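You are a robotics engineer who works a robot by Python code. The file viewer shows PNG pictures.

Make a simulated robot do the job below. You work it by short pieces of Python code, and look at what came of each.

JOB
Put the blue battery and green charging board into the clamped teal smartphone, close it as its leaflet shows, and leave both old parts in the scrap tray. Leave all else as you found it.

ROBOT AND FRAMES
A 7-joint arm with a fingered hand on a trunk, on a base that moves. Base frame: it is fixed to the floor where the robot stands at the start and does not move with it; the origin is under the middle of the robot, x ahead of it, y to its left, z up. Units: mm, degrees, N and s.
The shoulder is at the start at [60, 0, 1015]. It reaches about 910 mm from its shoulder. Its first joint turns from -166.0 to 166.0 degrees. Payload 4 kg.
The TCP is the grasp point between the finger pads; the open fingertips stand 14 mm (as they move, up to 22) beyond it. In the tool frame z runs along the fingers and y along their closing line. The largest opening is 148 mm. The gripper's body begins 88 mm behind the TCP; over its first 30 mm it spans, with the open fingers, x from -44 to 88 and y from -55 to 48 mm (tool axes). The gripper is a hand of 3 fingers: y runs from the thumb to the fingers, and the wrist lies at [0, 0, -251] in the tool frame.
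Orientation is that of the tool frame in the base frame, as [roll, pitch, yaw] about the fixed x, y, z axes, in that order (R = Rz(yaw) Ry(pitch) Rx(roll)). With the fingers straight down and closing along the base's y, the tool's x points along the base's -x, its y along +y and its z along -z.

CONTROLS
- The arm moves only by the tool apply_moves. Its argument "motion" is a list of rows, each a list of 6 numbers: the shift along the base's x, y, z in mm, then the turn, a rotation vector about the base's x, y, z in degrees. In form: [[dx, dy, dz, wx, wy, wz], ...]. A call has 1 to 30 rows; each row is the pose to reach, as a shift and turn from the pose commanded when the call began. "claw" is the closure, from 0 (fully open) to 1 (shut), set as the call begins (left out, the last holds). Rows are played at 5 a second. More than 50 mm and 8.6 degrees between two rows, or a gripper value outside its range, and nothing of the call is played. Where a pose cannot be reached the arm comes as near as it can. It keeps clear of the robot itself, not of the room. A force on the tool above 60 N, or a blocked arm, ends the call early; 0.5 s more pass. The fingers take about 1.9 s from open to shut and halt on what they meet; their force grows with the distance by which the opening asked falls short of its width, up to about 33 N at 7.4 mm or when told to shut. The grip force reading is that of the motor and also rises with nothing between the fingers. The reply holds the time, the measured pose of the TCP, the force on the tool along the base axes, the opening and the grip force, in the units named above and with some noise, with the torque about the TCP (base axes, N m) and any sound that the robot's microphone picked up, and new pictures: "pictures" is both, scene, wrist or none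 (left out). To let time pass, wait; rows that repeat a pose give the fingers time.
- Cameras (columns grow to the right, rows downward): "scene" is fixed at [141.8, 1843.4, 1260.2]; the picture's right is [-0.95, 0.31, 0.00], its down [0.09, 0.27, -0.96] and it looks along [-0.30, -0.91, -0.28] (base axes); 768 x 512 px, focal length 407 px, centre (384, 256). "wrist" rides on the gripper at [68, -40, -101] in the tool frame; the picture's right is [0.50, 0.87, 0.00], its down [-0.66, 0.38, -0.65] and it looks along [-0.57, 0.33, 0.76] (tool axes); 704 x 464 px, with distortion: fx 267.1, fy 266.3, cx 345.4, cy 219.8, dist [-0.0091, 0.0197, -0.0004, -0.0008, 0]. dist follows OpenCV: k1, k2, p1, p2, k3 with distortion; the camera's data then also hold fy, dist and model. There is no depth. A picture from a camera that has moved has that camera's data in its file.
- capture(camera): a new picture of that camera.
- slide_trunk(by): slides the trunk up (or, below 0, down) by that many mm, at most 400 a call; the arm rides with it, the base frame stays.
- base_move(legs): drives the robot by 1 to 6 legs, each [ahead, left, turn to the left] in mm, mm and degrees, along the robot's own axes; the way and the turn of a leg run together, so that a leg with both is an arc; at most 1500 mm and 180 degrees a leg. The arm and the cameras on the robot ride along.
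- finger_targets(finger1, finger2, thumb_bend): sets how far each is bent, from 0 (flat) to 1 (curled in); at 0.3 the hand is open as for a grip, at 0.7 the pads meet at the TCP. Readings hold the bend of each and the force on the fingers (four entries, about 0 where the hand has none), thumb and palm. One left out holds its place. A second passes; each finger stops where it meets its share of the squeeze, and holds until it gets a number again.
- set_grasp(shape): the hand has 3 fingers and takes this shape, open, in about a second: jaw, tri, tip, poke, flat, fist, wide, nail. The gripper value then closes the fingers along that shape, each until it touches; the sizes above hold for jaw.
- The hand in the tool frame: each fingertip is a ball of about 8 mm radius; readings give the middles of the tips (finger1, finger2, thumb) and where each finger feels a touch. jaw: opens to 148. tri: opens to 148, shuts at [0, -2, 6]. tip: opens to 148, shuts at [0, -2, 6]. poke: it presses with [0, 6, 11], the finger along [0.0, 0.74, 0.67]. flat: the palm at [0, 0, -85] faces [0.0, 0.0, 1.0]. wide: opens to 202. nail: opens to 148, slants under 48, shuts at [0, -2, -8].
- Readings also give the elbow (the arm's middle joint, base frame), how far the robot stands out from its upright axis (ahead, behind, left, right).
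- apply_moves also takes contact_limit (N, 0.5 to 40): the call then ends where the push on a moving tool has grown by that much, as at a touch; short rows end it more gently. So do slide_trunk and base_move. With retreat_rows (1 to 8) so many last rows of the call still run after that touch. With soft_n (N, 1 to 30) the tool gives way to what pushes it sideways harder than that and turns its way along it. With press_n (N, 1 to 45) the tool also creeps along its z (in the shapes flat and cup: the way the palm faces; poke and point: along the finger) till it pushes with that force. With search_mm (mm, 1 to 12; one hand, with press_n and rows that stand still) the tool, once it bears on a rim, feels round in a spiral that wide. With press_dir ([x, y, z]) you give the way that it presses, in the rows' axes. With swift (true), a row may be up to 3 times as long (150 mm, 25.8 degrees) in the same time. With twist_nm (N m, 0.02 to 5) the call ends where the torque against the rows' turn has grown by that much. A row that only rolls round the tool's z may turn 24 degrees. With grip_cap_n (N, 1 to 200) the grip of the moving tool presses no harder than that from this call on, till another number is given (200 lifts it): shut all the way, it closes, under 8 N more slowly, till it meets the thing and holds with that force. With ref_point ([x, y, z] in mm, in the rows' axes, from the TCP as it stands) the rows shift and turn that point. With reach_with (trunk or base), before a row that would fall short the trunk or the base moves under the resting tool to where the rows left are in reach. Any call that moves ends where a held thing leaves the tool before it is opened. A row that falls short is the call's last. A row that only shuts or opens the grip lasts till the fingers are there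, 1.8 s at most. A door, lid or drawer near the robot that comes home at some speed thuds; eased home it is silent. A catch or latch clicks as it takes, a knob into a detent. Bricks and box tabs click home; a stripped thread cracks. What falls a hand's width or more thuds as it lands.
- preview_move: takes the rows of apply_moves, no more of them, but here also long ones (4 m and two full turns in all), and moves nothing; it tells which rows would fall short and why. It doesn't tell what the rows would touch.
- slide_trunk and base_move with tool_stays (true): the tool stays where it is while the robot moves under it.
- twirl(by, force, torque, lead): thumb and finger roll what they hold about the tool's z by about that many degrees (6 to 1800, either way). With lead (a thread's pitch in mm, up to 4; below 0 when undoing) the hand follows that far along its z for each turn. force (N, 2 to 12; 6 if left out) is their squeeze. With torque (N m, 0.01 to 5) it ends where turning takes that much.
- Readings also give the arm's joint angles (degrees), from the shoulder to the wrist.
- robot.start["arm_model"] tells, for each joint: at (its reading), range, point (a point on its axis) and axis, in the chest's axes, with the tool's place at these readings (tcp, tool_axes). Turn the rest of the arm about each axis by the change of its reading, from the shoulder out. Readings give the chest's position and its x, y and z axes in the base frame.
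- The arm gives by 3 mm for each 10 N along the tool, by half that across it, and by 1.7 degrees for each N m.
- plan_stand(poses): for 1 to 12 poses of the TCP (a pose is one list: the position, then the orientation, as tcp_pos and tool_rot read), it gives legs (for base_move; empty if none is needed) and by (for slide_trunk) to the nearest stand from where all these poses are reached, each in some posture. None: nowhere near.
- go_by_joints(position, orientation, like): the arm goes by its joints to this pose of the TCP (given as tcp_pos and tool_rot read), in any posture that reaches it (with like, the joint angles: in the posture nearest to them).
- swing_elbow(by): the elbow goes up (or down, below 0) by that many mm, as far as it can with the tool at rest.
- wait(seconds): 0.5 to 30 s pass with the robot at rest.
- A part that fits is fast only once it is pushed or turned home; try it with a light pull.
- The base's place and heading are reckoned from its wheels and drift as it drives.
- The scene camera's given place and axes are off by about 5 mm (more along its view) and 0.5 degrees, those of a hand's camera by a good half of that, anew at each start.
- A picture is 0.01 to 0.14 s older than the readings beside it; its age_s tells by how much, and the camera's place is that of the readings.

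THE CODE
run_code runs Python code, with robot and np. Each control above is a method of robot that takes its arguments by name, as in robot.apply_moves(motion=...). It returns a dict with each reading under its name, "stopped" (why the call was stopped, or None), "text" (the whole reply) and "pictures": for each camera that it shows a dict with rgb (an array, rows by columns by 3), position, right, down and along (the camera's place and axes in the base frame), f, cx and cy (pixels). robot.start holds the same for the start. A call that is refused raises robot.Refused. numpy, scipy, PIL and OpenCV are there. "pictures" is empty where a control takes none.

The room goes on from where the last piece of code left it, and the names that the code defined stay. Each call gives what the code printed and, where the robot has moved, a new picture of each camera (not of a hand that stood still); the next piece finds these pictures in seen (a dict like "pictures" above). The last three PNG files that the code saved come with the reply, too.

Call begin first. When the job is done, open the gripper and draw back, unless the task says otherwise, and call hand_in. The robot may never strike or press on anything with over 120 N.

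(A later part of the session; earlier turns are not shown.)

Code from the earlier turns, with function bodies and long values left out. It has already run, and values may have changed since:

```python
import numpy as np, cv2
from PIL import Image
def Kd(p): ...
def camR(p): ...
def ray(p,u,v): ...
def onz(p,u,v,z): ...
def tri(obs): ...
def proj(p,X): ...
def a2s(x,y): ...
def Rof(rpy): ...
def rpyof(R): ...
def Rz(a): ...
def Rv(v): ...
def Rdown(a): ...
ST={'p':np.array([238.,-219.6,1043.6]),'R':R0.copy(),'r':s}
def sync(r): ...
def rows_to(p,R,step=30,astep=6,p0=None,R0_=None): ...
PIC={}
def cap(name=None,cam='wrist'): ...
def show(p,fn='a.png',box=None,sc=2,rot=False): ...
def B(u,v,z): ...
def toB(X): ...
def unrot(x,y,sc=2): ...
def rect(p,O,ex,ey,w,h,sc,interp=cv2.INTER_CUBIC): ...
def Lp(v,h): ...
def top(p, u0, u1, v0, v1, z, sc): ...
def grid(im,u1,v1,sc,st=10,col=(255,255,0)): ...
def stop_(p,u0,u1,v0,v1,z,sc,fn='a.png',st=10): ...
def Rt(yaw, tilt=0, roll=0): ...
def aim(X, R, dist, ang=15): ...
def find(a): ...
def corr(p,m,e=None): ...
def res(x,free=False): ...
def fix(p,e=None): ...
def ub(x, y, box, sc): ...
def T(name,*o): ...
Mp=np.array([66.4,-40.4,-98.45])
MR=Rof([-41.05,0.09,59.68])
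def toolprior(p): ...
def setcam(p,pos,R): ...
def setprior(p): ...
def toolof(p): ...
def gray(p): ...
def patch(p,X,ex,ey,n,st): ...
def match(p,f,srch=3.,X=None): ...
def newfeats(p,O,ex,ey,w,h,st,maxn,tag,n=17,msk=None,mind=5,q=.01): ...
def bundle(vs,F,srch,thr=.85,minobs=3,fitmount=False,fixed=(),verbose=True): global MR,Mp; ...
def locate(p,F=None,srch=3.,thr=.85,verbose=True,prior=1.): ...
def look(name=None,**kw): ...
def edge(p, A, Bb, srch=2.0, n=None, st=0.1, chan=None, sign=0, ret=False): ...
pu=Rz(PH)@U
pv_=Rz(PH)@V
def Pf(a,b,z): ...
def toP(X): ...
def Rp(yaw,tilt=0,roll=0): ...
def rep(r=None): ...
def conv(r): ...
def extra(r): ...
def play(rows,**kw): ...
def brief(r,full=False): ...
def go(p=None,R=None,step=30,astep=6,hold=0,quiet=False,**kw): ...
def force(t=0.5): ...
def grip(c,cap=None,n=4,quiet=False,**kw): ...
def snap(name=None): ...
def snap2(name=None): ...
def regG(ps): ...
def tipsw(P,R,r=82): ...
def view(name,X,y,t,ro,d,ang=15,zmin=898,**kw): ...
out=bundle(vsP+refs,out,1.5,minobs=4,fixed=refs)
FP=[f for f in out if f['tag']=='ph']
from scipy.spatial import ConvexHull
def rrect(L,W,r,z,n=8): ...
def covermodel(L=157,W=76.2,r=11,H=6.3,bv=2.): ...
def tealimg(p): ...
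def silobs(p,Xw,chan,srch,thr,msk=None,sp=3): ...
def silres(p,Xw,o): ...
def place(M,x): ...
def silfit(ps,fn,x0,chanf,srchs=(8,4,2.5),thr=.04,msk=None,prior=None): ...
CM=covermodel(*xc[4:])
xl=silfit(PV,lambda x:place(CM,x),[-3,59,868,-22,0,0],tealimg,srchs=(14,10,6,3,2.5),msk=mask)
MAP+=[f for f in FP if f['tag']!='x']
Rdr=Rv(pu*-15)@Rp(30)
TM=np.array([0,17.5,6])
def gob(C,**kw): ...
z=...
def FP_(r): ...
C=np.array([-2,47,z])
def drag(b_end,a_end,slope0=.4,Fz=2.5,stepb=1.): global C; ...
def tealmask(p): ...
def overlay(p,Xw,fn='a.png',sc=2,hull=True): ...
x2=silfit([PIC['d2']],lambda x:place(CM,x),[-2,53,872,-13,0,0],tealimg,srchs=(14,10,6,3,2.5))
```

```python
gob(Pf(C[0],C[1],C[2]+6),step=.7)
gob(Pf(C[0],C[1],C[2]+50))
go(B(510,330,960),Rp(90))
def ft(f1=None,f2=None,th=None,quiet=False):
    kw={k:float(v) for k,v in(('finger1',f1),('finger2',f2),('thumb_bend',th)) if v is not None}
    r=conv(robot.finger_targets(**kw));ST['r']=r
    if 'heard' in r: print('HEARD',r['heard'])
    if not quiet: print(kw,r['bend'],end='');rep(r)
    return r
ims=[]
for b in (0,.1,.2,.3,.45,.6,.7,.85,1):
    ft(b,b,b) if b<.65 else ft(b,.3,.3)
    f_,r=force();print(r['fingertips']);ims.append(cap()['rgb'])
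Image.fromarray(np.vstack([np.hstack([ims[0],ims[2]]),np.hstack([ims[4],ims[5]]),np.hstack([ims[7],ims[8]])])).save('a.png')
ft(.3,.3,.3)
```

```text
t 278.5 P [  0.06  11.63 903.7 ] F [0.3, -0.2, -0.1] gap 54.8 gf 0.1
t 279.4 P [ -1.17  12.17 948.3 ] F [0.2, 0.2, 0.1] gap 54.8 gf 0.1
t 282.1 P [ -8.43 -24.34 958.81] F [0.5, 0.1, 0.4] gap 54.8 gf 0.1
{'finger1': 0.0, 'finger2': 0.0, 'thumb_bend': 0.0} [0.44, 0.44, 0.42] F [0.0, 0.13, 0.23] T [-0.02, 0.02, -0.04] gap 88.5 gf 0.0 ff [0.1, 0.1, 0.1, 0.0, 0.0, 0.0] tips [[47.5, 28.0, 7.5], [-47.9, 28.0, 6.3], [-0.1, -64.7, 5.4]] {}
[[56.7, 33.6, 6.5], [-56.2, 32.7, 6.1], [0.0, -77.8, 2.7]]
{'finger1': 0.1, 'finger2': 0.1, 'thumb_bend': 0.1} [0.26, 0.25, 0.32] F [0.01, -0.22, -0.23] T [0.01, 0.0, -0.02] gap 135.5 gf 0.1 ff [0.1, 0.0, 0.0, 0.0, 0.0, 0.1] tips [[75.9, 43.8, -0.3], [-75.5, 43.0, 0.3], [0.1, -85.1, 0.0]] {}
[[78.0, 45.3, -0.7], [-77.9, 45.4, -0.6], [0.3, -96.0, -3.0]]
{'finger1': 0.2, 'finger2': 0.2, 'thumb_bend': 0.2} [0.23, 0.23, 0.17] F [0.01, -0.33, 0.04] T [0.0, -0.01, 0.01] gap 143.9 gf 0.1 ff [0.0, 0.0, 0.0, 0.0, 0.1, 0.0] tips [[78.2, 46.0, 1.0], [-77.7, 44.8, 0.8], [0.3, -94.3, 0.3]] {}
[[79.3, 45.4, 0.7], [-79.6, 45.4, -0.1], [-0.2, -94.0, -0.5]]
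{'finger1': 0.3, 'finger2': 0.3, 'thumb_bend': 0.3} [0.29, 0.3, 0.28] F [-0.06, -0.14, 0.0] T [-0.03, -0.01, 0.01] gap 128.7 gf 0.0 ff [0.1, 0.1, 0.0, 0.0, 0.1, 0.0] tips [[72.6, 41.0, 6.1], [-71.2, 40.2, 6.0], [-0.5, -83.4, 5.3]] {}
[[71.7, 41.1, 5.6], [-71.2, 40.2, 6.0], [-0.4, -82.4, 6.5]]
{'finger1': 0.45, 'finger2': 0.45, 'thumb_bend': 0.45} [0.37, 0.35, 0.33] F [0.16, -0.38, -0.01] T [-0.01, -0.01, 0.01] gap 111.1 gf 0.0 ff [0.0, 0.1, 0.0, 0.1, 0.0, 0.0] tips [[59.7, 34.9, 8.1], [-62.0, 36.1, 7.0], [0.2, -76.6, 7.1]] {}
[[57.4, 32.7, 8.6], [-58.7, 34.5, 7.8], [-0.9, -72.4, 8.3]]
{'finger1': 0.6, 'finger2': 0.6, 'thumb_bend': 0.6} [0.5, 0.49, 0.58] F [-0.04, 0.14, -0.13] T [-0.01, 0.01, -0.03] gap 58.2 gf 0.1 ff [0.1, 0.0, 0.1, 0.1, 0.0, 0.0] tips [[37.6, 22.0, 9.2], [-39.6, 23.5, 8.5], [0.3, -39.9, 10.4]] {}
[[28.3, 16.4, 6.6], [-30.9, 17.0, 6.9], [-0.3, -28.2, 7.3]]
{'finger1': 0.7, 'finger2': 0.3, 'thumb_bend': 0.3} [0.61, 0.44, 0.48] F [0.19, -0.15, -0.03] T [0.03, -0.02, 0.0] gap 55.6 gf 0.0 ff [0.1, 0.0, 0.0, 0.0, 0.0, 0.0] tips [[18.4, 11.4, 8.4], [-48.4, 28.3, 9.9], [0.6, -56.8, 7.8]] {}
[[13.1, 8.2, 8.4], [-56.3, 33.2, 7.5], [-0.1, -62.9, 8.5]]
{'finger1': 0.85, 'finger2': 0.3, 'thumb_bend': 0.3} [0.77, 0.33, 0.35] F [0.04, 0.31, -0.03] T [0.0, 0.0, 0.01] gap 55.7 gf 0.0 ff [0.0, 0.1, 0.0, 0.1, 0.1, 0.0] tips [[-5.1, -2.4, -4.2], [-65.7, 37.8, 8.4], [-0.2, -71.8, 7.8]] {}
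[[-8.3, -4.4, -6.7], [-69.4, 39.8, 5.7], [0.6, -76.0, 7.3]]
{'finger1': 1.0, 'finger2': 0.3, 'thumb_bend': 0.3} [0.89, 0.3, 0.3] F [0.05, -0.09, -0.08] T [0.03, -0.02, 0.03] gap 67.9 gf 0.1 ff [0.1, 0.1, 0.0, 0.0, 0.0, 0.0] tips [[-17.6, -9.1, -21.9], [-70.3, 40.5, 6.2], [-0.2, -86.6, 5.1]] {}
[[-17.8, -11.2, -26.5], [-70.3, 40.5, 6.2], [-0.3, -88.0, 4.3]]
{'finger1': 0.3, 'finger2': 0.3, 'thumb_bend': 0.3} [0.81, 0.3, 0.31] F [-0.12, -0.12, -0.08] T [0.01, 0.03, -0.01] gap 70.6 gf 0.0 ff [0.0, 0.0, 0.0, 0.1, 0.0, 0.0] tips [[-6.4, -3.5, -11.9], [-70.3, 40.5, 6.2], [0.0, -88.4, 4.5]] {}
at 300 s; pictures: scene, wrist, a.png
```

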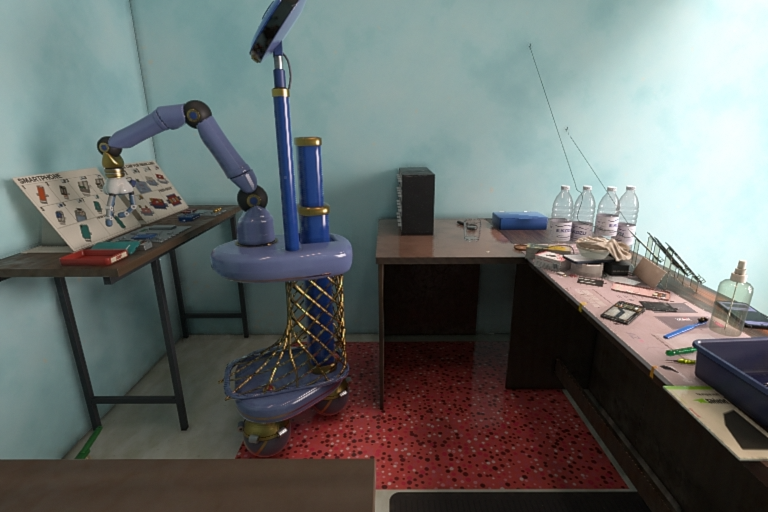

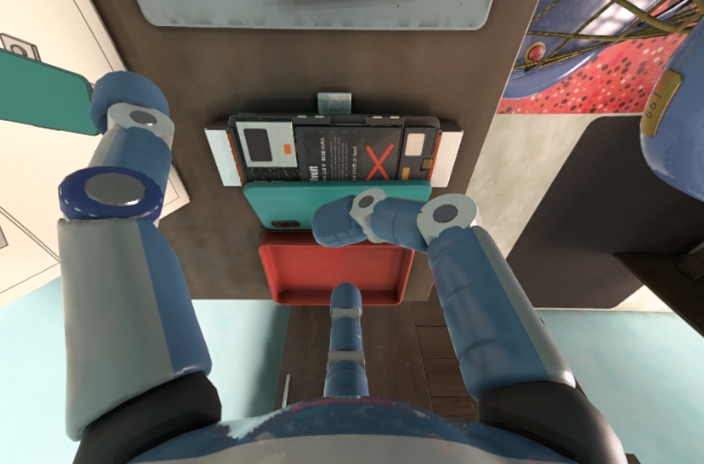

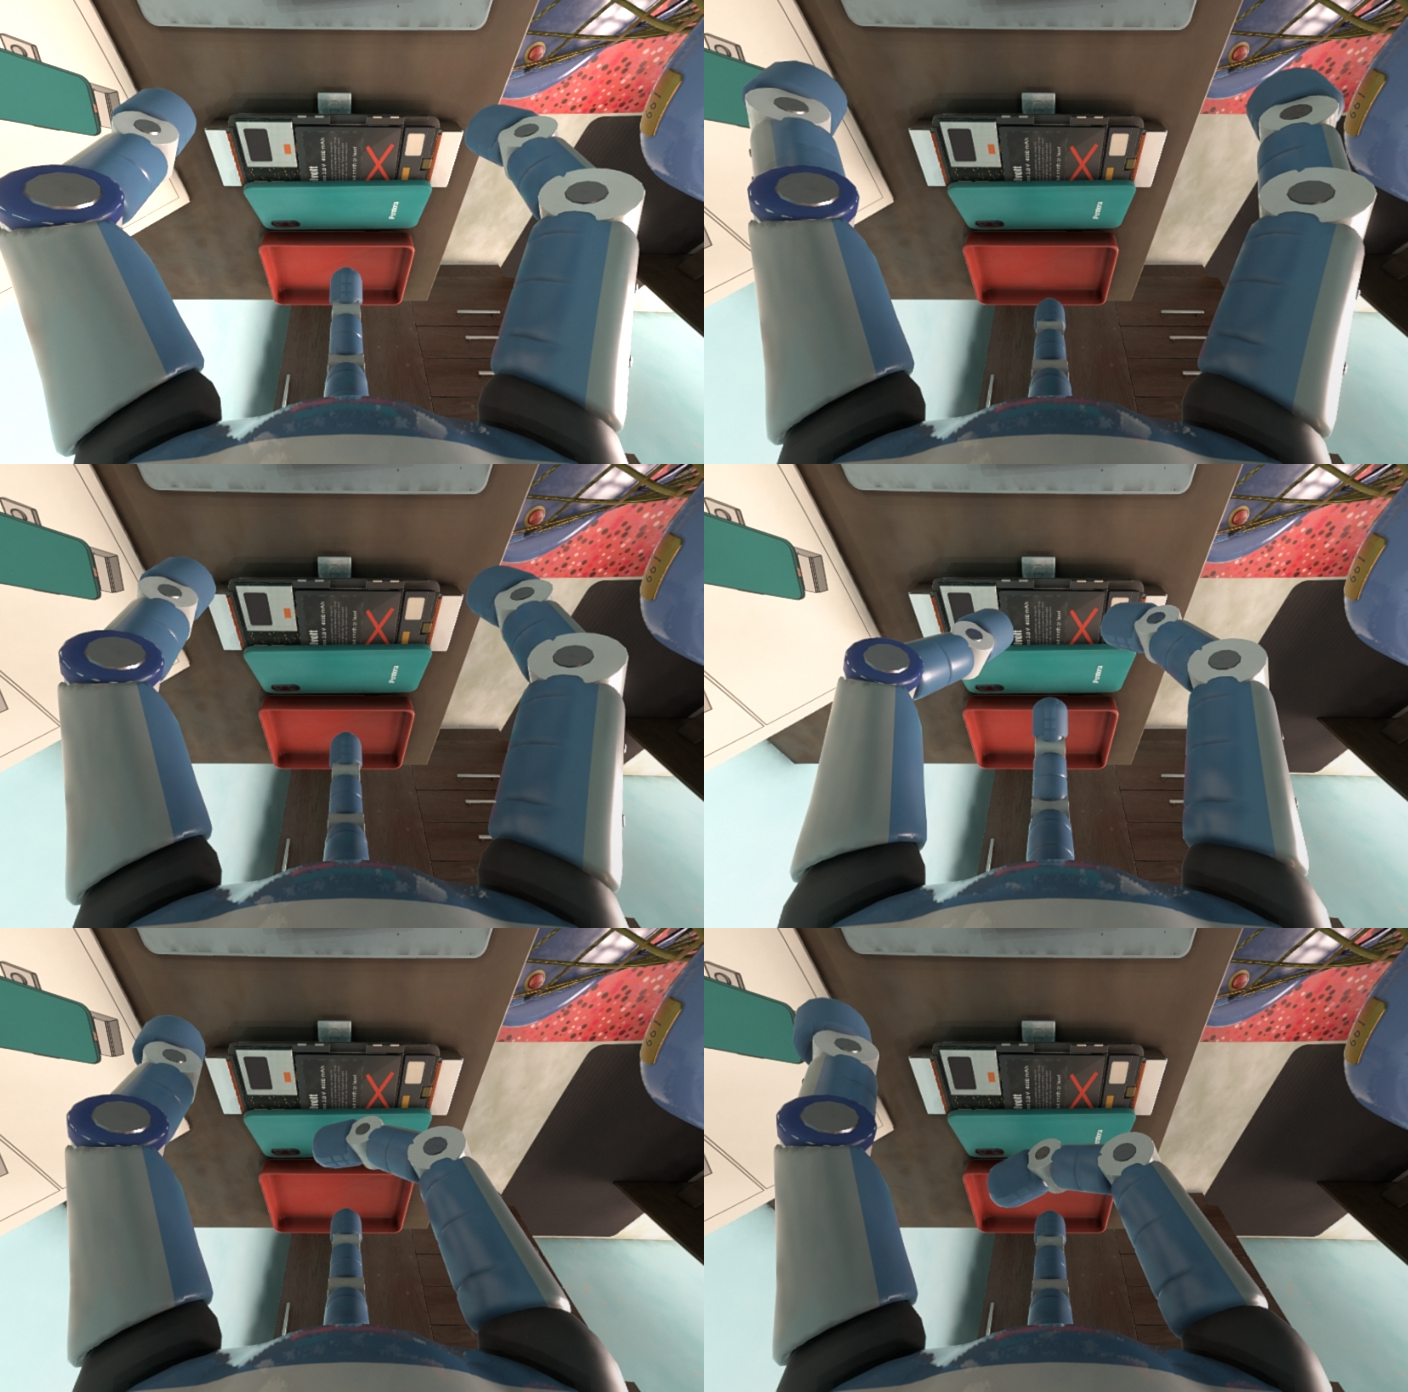

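```python
def toolcam(p):
    q=dict(p);return setcam(q,Mp,MR)
e1=np.array([.866,.5,0]);n1=np.array([.5,-.866,0]);eth=np.array([0,-1.,0])
def fview(p,off=0,sc=4,which=0):
    q=toolcam(p);e=e1 if which==0 else eth;n=n1 if which==0 else np.array([1.,0,0])
    im=rect(q,e*-10+n*off+np.array([0,0,-60]),e,np.array([0,0,1.]),115,85,sc).copy()
    t=p['tips'][0 if which==0 else 2];c=(int((t@e+10)*sc),int((t[2]+60)*sc));cv2.circle(im,c,8*sc,(255,255,0),1);cv2.circle(im,c,2,(255,255,0),-1)
    return im
ks=['n0','n20','n40','n50','n60','n70','n80','d1','z0']
Image.fromarray(np.vstack([np.hstack([fview(PIC[k]) for k in ks[i:i+3]]) for i in(0,3,6)])).save('a.png')
Image.fromarray(np.vstack([np.hstack([fview(PIC[k],7.5) for k in ks[i:i+3]]) for i in(0,3,6)])).save('b.png')
for sh in('wide','flat','poke','tri','tip'):
    robot.set_grasp(shape=sh);f_,r=force(2);print(sh,r['fingertips'],r['bend']);snap('sh_'+sh)
    if sh in('tri','tip'):
        for c in (.5,.75,.9): r=grip(c,n=8,quiet=True);print(c,r['fingertips']);snap('sh_%s%d'%(sh,c*100))
Image.fromarray(np.vstack([np.hstack([PIC['sh_'+a]['rgb'],PIC['sh_'+b]['rgb']]) for a,b in(('wide','flat'),('poke','tri75'),('tip75','tip50'))])).save('c.png')
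```

```text
wide [[94.4, 55.3, -11.8], [-93.9, 54.5, -11.4], [-0.5, -109.2, -14.2]] [0.05, 0.04, 0.0]
flat [[13.5, 12.5, 14.8], [-7.0, 3.0, 13.6], [0.3, 34.0, -10.6]] [0.61, 0.65, 0.79]
poke [[15.9, 9.1, -32.5], [-15.3, 9.8, -32.4], [-0.3, 0.4, 5.9]] [0.78, 0.78, 0.9]
tri [[71.2, 41.1, 6.4], [-70.0, 41.2, 6.0], [-0.2, -81.7, 5.4]] [0.3, 0.3, 0.3]
0.5 [[39.3, 22.3, 5.0], [-38.8, 22.2, 6.8], [0.2, -45.3, 6.5]]
0.75 [[22.0, 13.1, 6.5], [-22.9, 13.4, 6.4], [-0.1, -26.4, 6.1]]
0.9 [[13.3, 7.8, 6.2], [-13.3, 8.3, 5.2], [-0.1, -16.1, 6.0]]
tip [[70.2, 40.8, 6.0], [-71.1, 41.3, 6.1], [0.0, -81.5, 5.9]] [0.3, 0.3, 0.3]
0.5 [[38.6, 23.4, 5.7], [-38.7, 21.7, 6.0], [-0.5, -44.4, 5.9]]
0.75 [[23.0, 12.6, 5.3], [-23.5, 12.3, 5.8], [-0.4, -26.5, 5.7]]
0.9 [[13.2, 7.9, 6.2], [-13.7, 7.2, 6.5], [-0.4, -15.8, 6.4]]
at 336 s; pictures: scene, wrist, a.png, b.png, c.png
```

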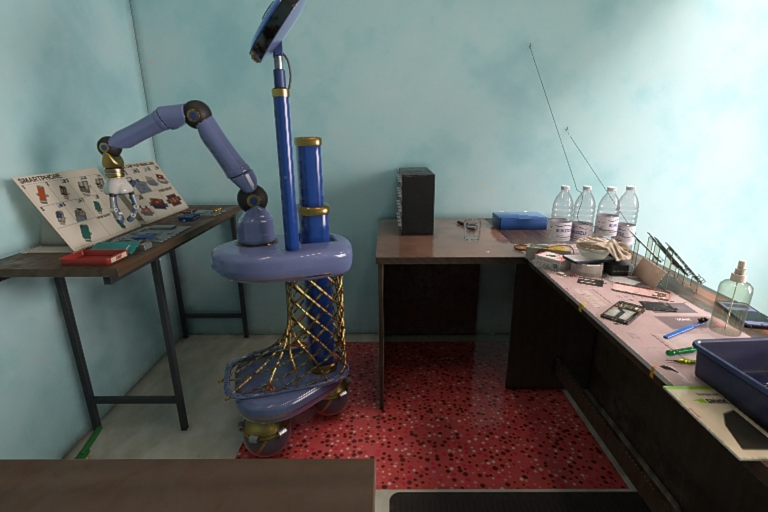

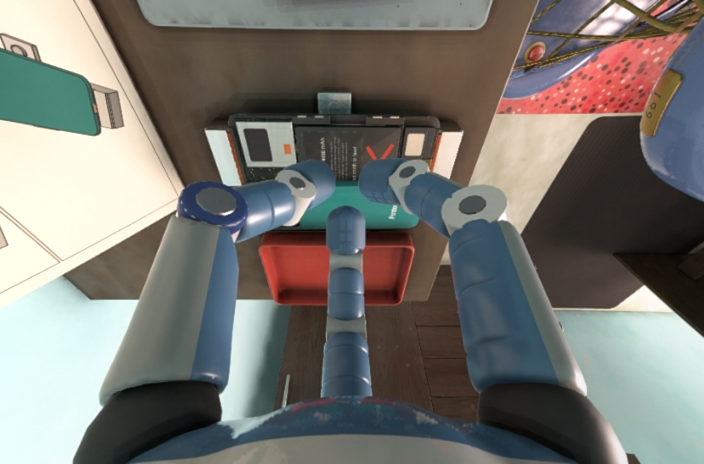

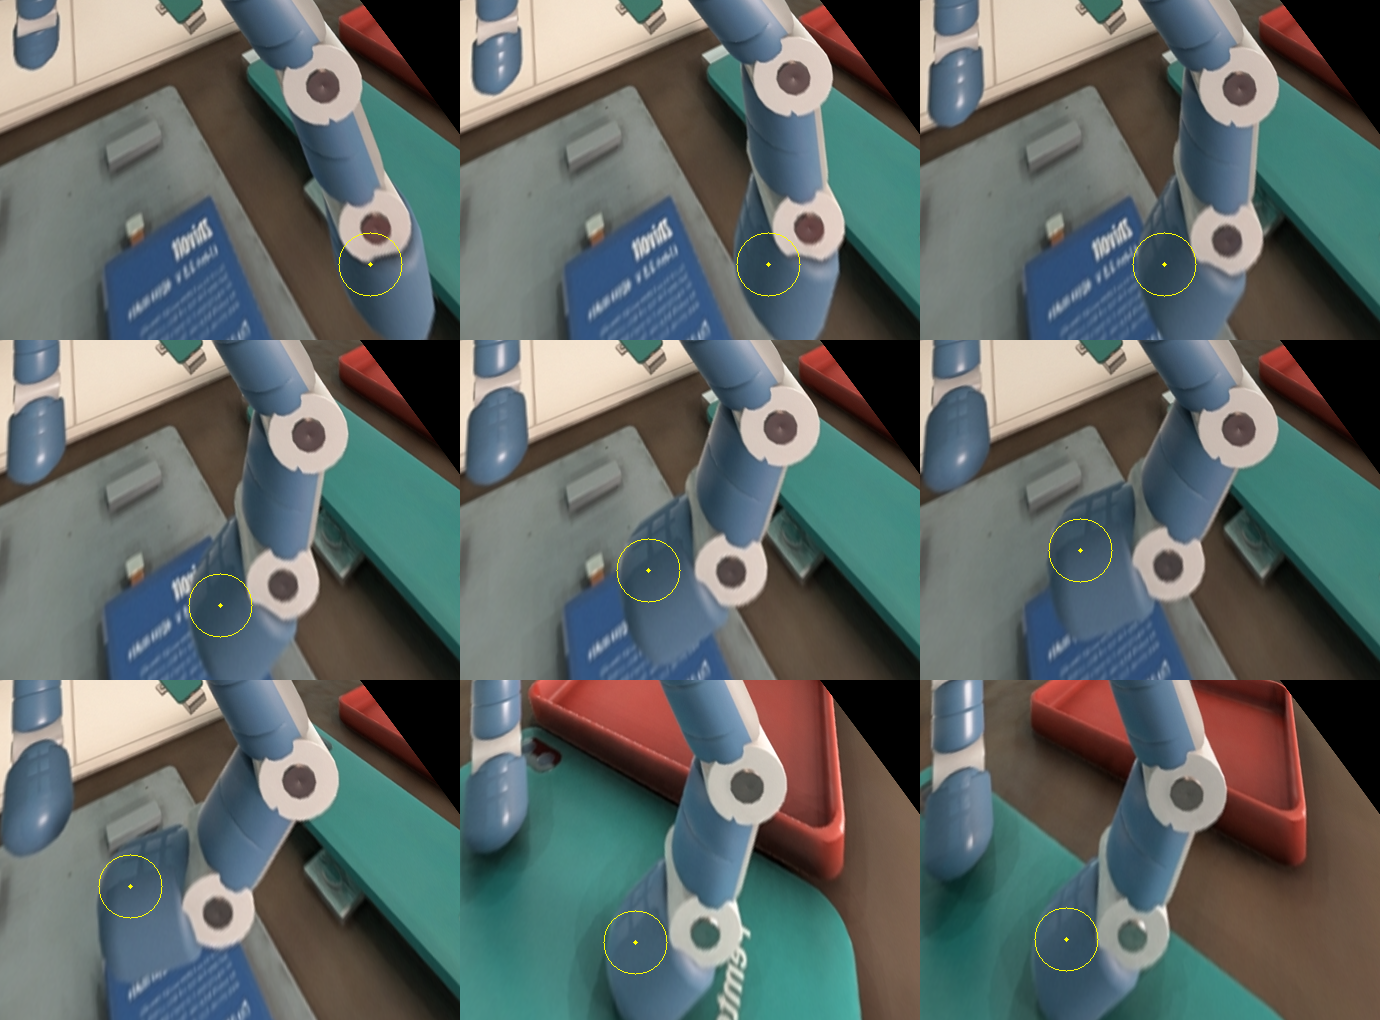

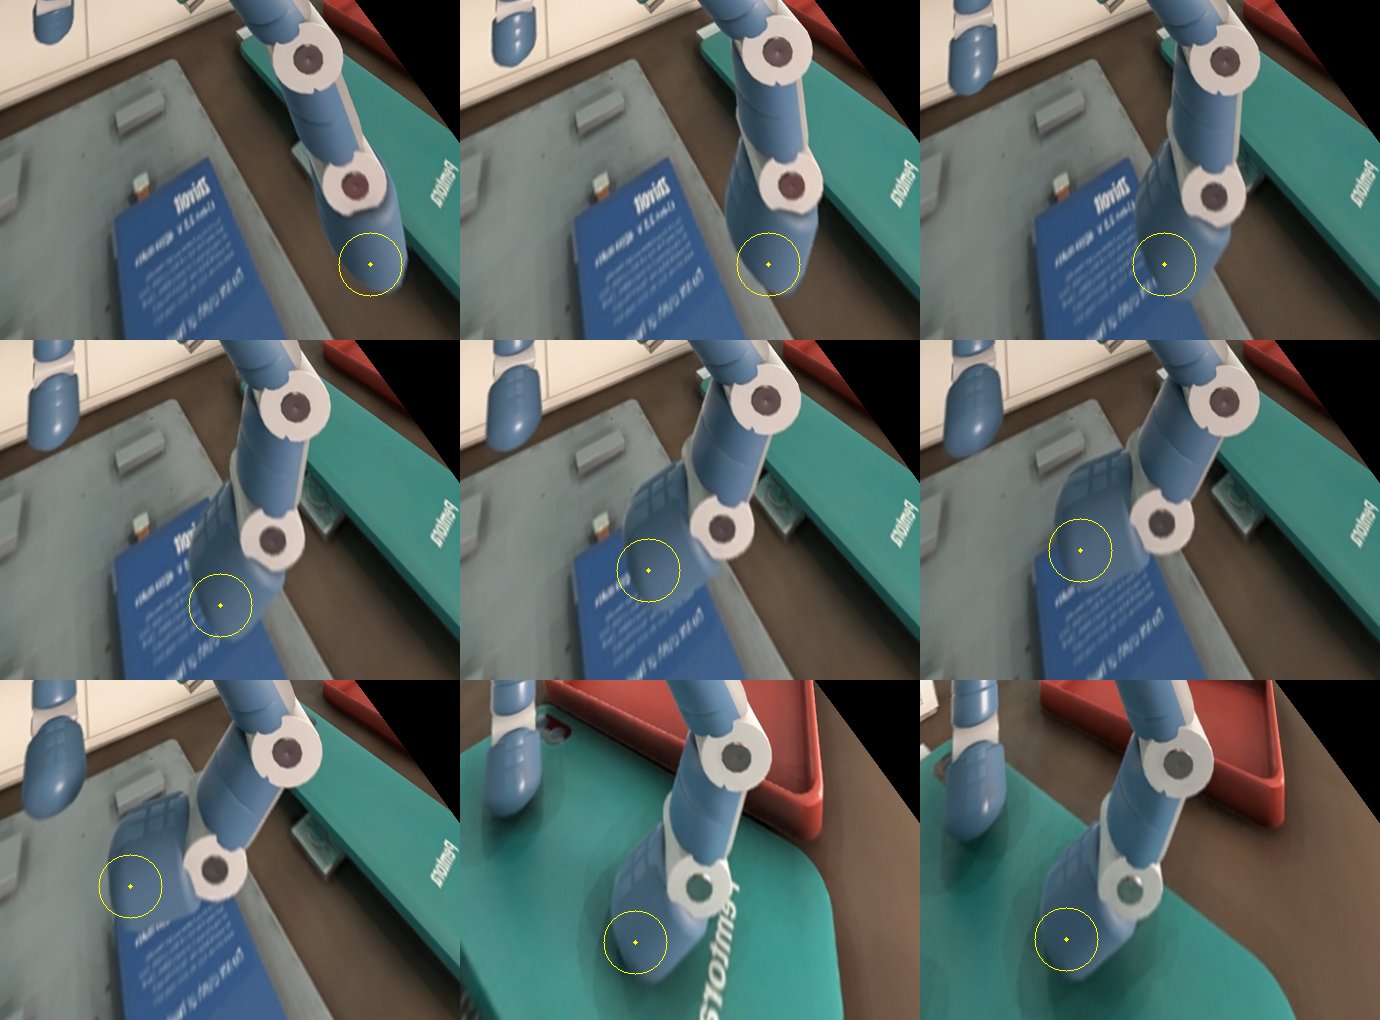

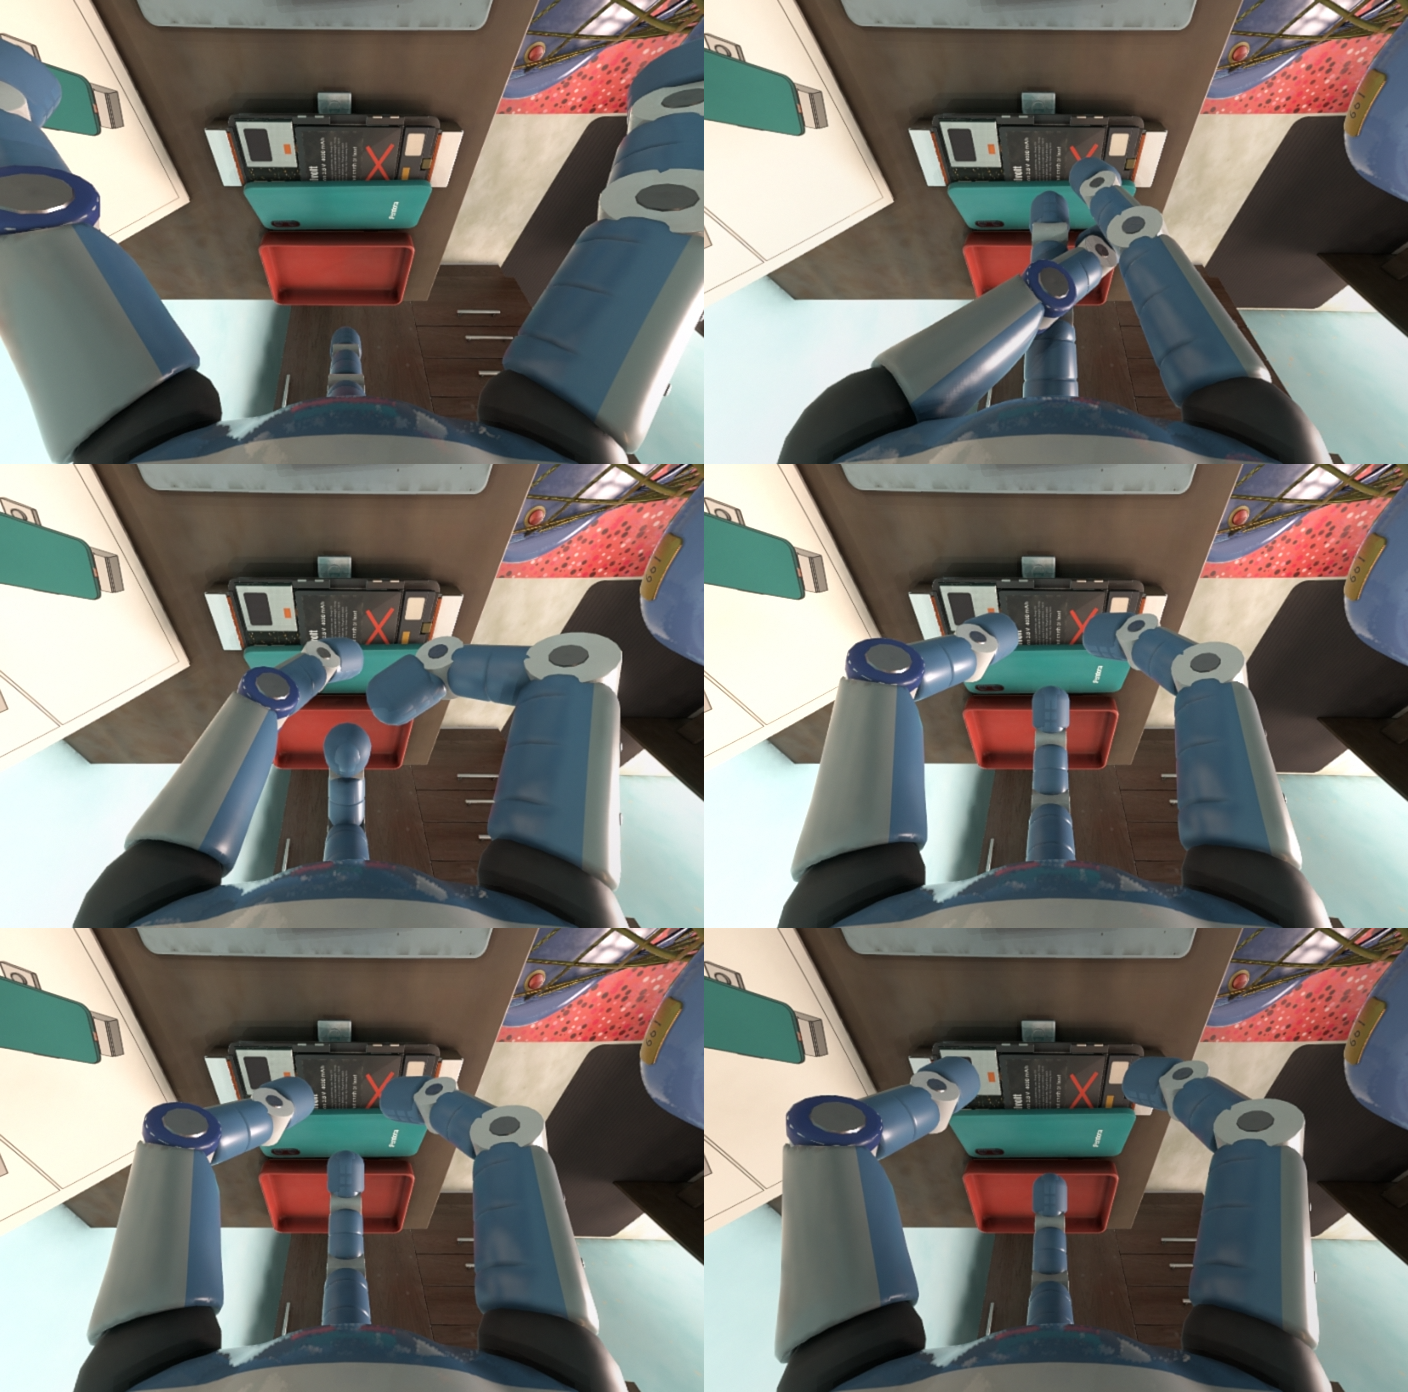

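```python
grip(0,30,n=8,quiet=True)
r=robot.set_grasp(shape='wide');grip(0,n=8);f_,r=force(2);rep(r)
p=look('w0')
Image.fromarray(rect(toolcam(p),e1*40+n1*7.5+np.array([0,0,-70]),e1,np.array([0,0,1.]),100,90,5)).save('b.png')
x3=silfit([p],lambda x:place(CM,x),xl,tealimg,srchs=(8,5,3,2.5))
overlay(p,place(CM,x3))
```

```text
F [-0.01, 0.11, 0.02] T [0.02, -0.03, 0.02] gap 201.6 gf 0.0 ff [0.1, 0.1, 0.0, 0.0, 0.0, 0.0] tips [[95.6, 54.3, -12.0], [-94.7, 55.4, -11.1], [0.0, -109.8, -13.8]] {}
 F [-0.04, -0.15, -0.03] T [-0.03, -0.01, 0.01] gap 201.6 gf 0.2 ff [0.0, 0.1, 0.0, 0.0, 0.0, 0.1] tips [[95.6, 54.3, -12.0], [-94.7, 55.4, -11.1], [0.0, -109.8, -13.8]] {}
loc n 65 60 med 0.18 dx [ 0.06  0.38  0.21 -0.02 -0.01 -0.05] tool [509.6  329.48 959.45] -cmd [-0.4  -0.52 -0.55] [-0.17 -0.06  0.11]
sil [ -2.7   51.17 871.17 -20.82   0.28   1.47] n [152] med 0.29
at 345 s; pictures: scene, wrist, b.png, a.png
```

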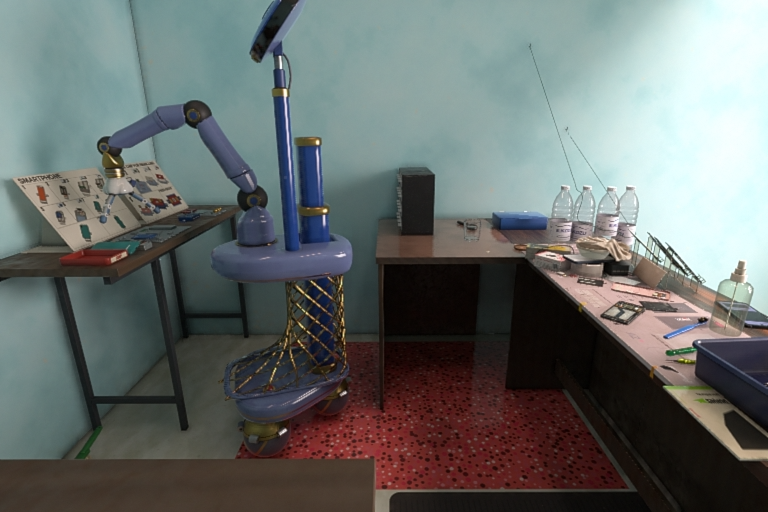

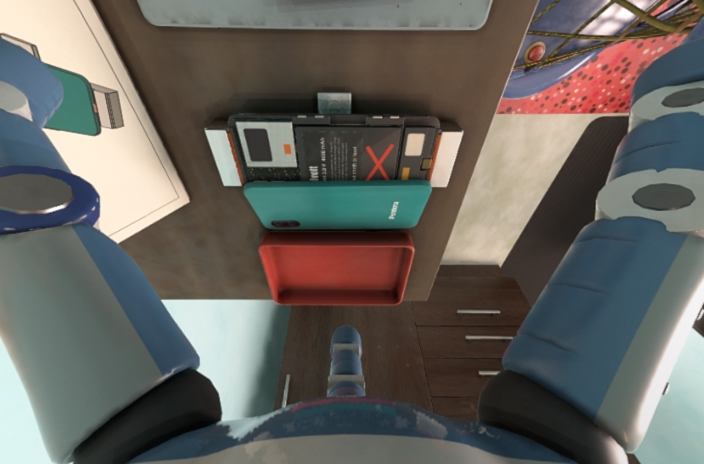

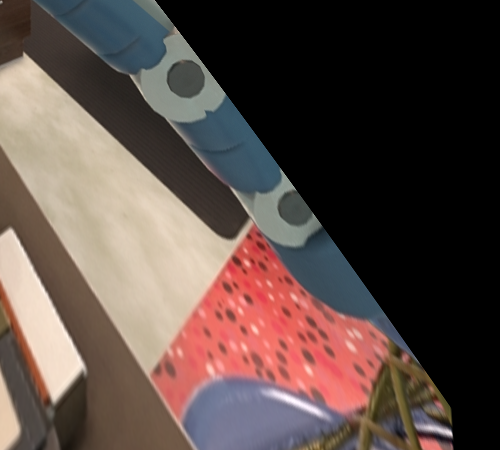

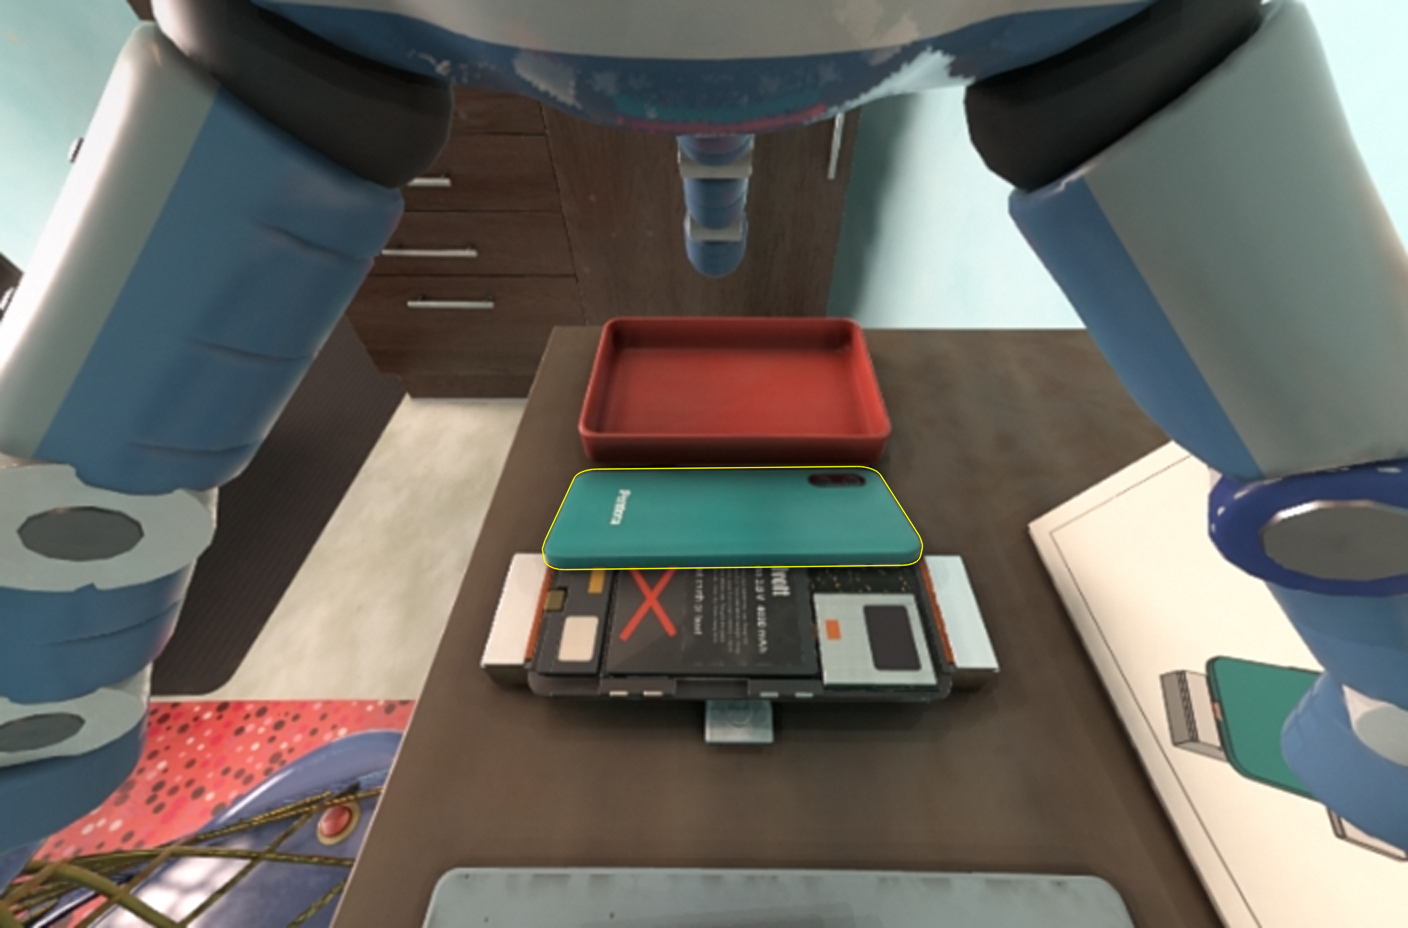

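```python
Rdr=Rp(90,5);TM=np.array([-94.9,55,-11.5])
for nm,t in(('f1',[95.6,54.3,-12]),('th',[0,-110,-13.8])): print(nm,toB(Pf(-2,46,880)-Rdr@TM+Rdr@np.array(t)))
gob(Pf(-2,46,930));gob(Pf(-2,46,888),step=10,hold=2)
z=888.
while z>874:
    z-=.7;r=gob(Pf(-2,46,z),quiet=True,hold=2);f=np.array(r['mean force'])
    if f[2]>.8: print(round(z,1),end='');rep(r)
    if f[2]>2: break
C=np.array([-2,46,z])
look('d3')
drag(31,0,Fz=2.5)
p=look('d4');x4=silfit([p],lambda x:place(CM,x),[-1,40,876,-12,0,0],tealimg,srchs=(14,8,5,3,2.5))
overlay(p,place(CM,x4));rep()
```

```text
f1 [422.83 234.91 894.91]
th [612.91 237.26 896.64]
t 345.5 P [ -1.8  -63.89 928.02] F [-0.7, 0.2, 0.3] gap 201.6 gf 0.1
t 347.0 P [ -1.98 -64.91 885.12] F [0.52, 0.0, 0.11] gap 201.6 gf 0.0
878.2 F [0.18, 0.48, 0.94] T [0.03, -0.03, 0.02] gap 201.7 gf 0.0 ff [0.1, 0.6, 0.0, 0.0, 0.0, 0.1] tips [[95.6, 54.3, -12.0], [-96.0, 56.1, -13.1], [0.0, -109.8, -13.8]] {'touch': [None, [-93.5, 55.4, -5.8], None]}
877.5 F [-0.07, 0.36, 1.12] T [0.14, -0.06, -0.01] gap 201.7 gf 0.0 ff [0.1, 1.8, 0.0, 0.0, 0.1, 0.0] tips [[95.6, 54.3, -12.0], [-96.1, 54.6, -12.5], [0.0, -109.8, -13.8]] {'touch': [None, [-95.0, 53.9, -6.0], None]}
876.8 F [0.28, 0.92, 1.99] T [0.27, -0.13, 0.02] gap 201.7 gf 0.1 ff [0.0, 2.5, 0.0, 0.1, 0.0, 0.0] tips [[95.6, 54.3, -12.0], [-96.1, 54.6, -12.5], [0.0, -109.8, -13.8]] {'touch': [None, [-94.2, 54.2, -6.0], None]}
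876.1 F [0.16, 1.54, 2.58] T [0.28, -0.09, 0.0] gap 201.7 gf 0.0 ff [0.0, 3.0, 0.0, 0.0, 0.1, 0.0] tips [[95.6, 54.3, -12.0], [-95.6, 54.7, -13.3], [0.0, -109.8, -13.8]] {'touch': [None, [-95.1, 54.1, -7.2], None]}
loc n 105 100 med 0.14 dx [ 0.38  0.26  0.42 -0.08  0.03  0.06] tool [517.33 290.04 873.59] -cmd [ 0.12 -0.03 -0.61] [ 0.58 -0.07  0.17]
[ -1.9  45.  876.7] [0.16 0.85 1.82] [0.0, 1.6]
[ -1.7  44.  876.8] [-0.24  2.21  2.44] [0.0, 3.7]
[ -1.6  43.  877.2] [-0.23  1.69  2.15] [0.1, 3.0]
[ -1.5  42.  877.4] [0.1  1.65 2.56] [0.1, 3.1]
[ -1.3  41.  877.8] [0.41 2.26 2.62] [0.1, 3.0]
[ -1.2  40.  878.2] [-0.11  1.99  2.38] [0.0, 3.3]
[ -1.1  39.  878.5] [0.13 2.   1.97] [0.1, 3.0]
[ -0.9  38.  878.6] [0.16 2.24 1.85] [0.1, 2.4]
[ -0.8  37.  878.7] [-0.36  2.11  2.04] [0.1, 2.6]
[ -0.7  36.  878.9] [-0.12  2.49  1.59] [0.0, 3.5]
[ -0.5  35.  878.8] [-0.56  2.93  2.83] [0.0, 3.6]
[ -0.4  34.  879.2] [-0.67  2.88  3.03] [0.0, 3.6]
[ -0.3  33.  879.6] [-0.35  1.9   2.75] [0.1, 3.1]
[ -0.1  32.  879.9] [-0.37  3.27  3.83] [0.0, 4.0]
[ -0.   31.  880.7] [-0.02  1.78  2.09] [0.0, 2.7]
loc n 133 116 med 0.15 dx [ 0.44 -0.05 -0.94  0.03  0.03  0.01] tool [519.32 275.   879.1 ] -cmd [-0.01 -0.08  0.33] [ 0.43 -0.04  0.17]
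sil [ -2.67  52.05 871.18 -15.76  -0.57   0.37] n [144] med 0.19
 F [0.48, 1.25, 2.41] T [0.25, -0.1, 0.03] gap 201.9 gf 0.0 ff [0.0, 2.7, 0.0, 0.1, 0.0, 0.0] tips [[95.6, 54.3, -12.0], [-96.2, 55.4, -12.0], [0.0, -109.8, -13.8]] {'touch': [None, [-95.1, 54.7, -6.4], None]}
at 371 s; pictures: scene, wrist, a.png
```

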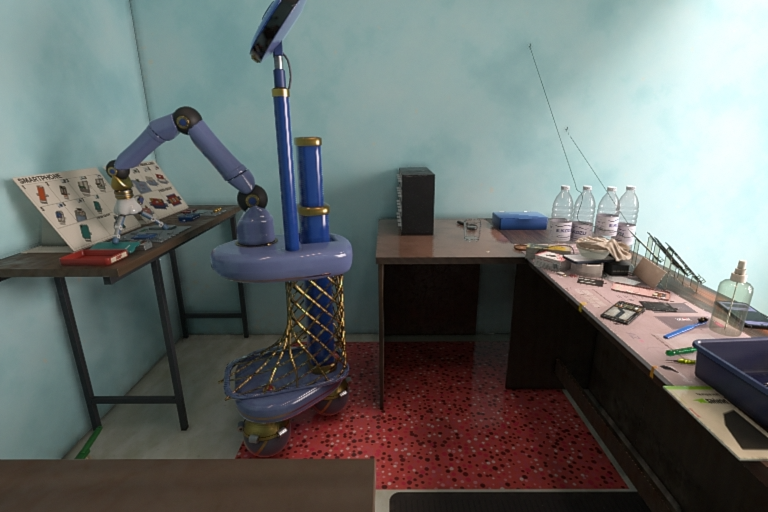

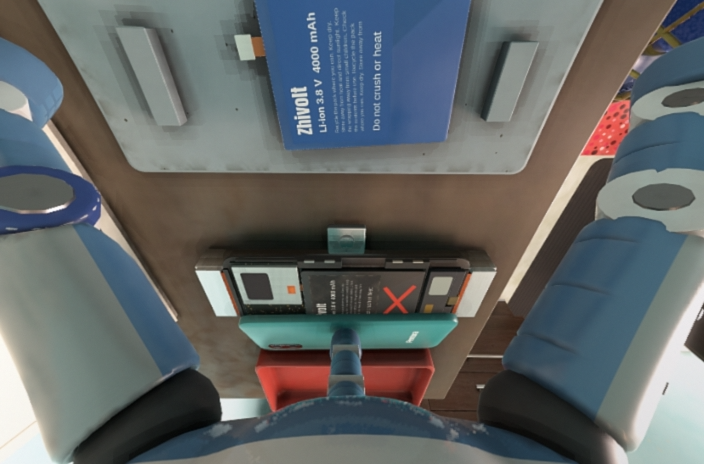

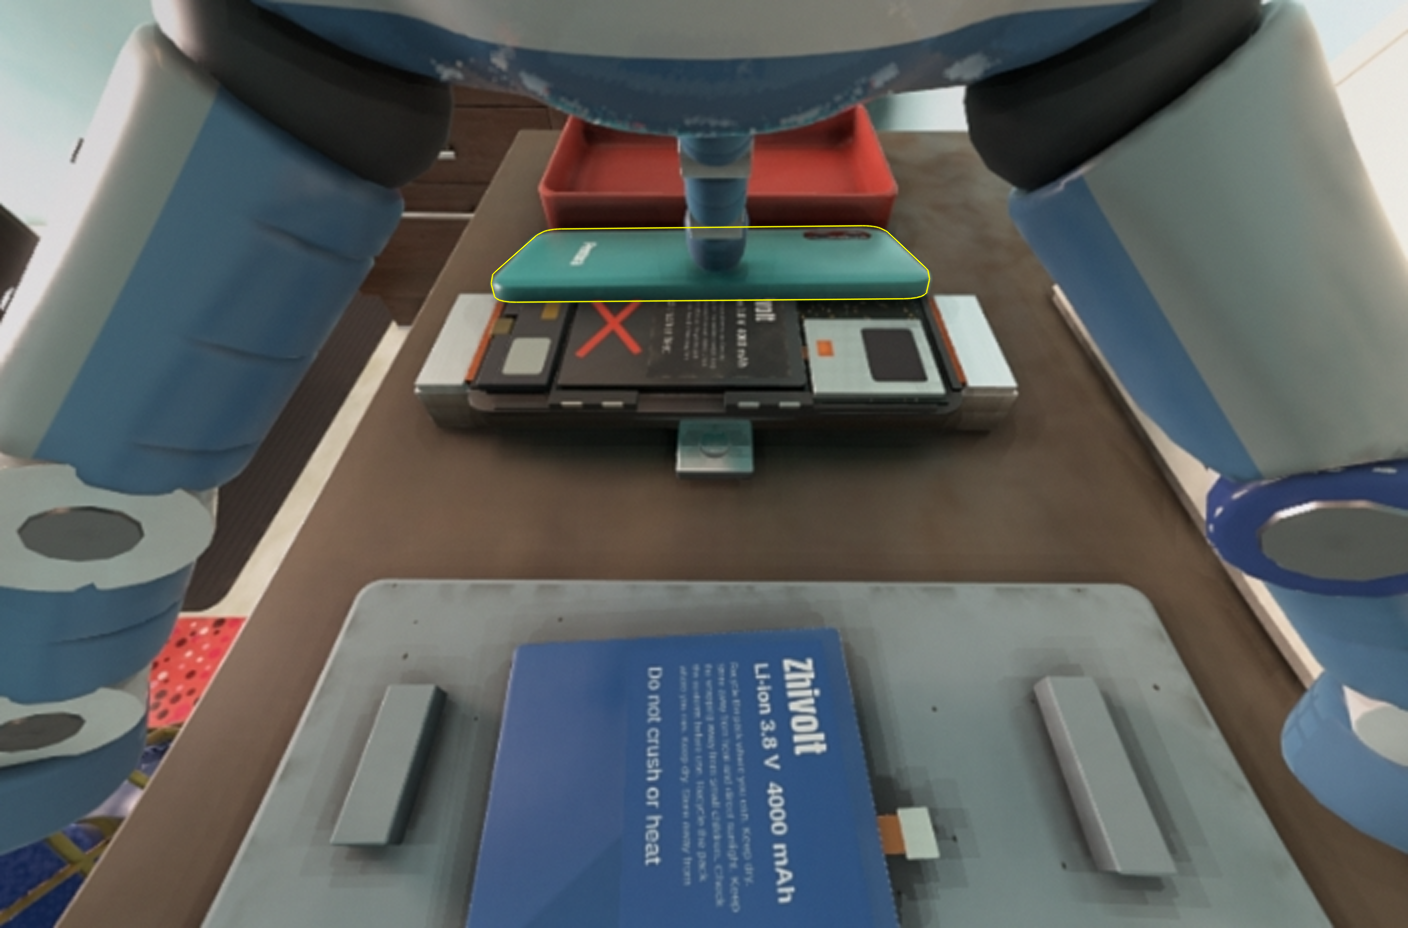

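```python
gob(Pf(C[0],C[1],C[2]+7),step=.7)
gob(Pf(C[0],C[1],C[2]+60))
p=PIC['w0']
for nm,x,y,z in [('table corner',553,328,849.5),('table end',1000,329,849.5),('front',400,745,849.5),('tray bottom',735,462,849.5)]:
    print(nm,toP(onz(p,*unrot(x,y),z)))
def Tm(name,*o):
    X,e=tri([(PIC[k],*uv) for k,uv in o]);print(name,toP(X),e);return X
im=np.hstack([top(PIC['q0'],420,620,400,580,z,3.5) for z in (872,)]+[top(PIC['w0'],420,620,400,580,872,3.5)])
Image.fromarray(np.hstack([grid(im[:,:630],620,580,3.5),grid(im[:,630:],620,580,3.5)])).save('a.png')
im=np.hstack([top(PIC[k],420,620,400,580,872,3.5) for k in ('t0','s5')])
Image.fromarray(np.hstack([grid(im[:,:630],620,580,3.5),grid(im[:,630:],620,580,3.5)])).save('b.png')
```

```text
t 373.5 P [  0.16 -79.8  884.82] F [0.3, 0.4, 0.9] gap 201.9 gf 0.0
t 374.3 P [  1.14 -79.89 938.52] F [0.0, -0.5, -1.0] gap 201.9 gf 0.0
table corner [-123.91  224.46  849.5 ]
table end [187.04 225.24 849.5 ]
front [-123.51  -46.89  849.5 ]
tray bottom [  0.99  96.3  849.5 ]
at 374 s; pictures: scene, wrist, a.png, b.png
```

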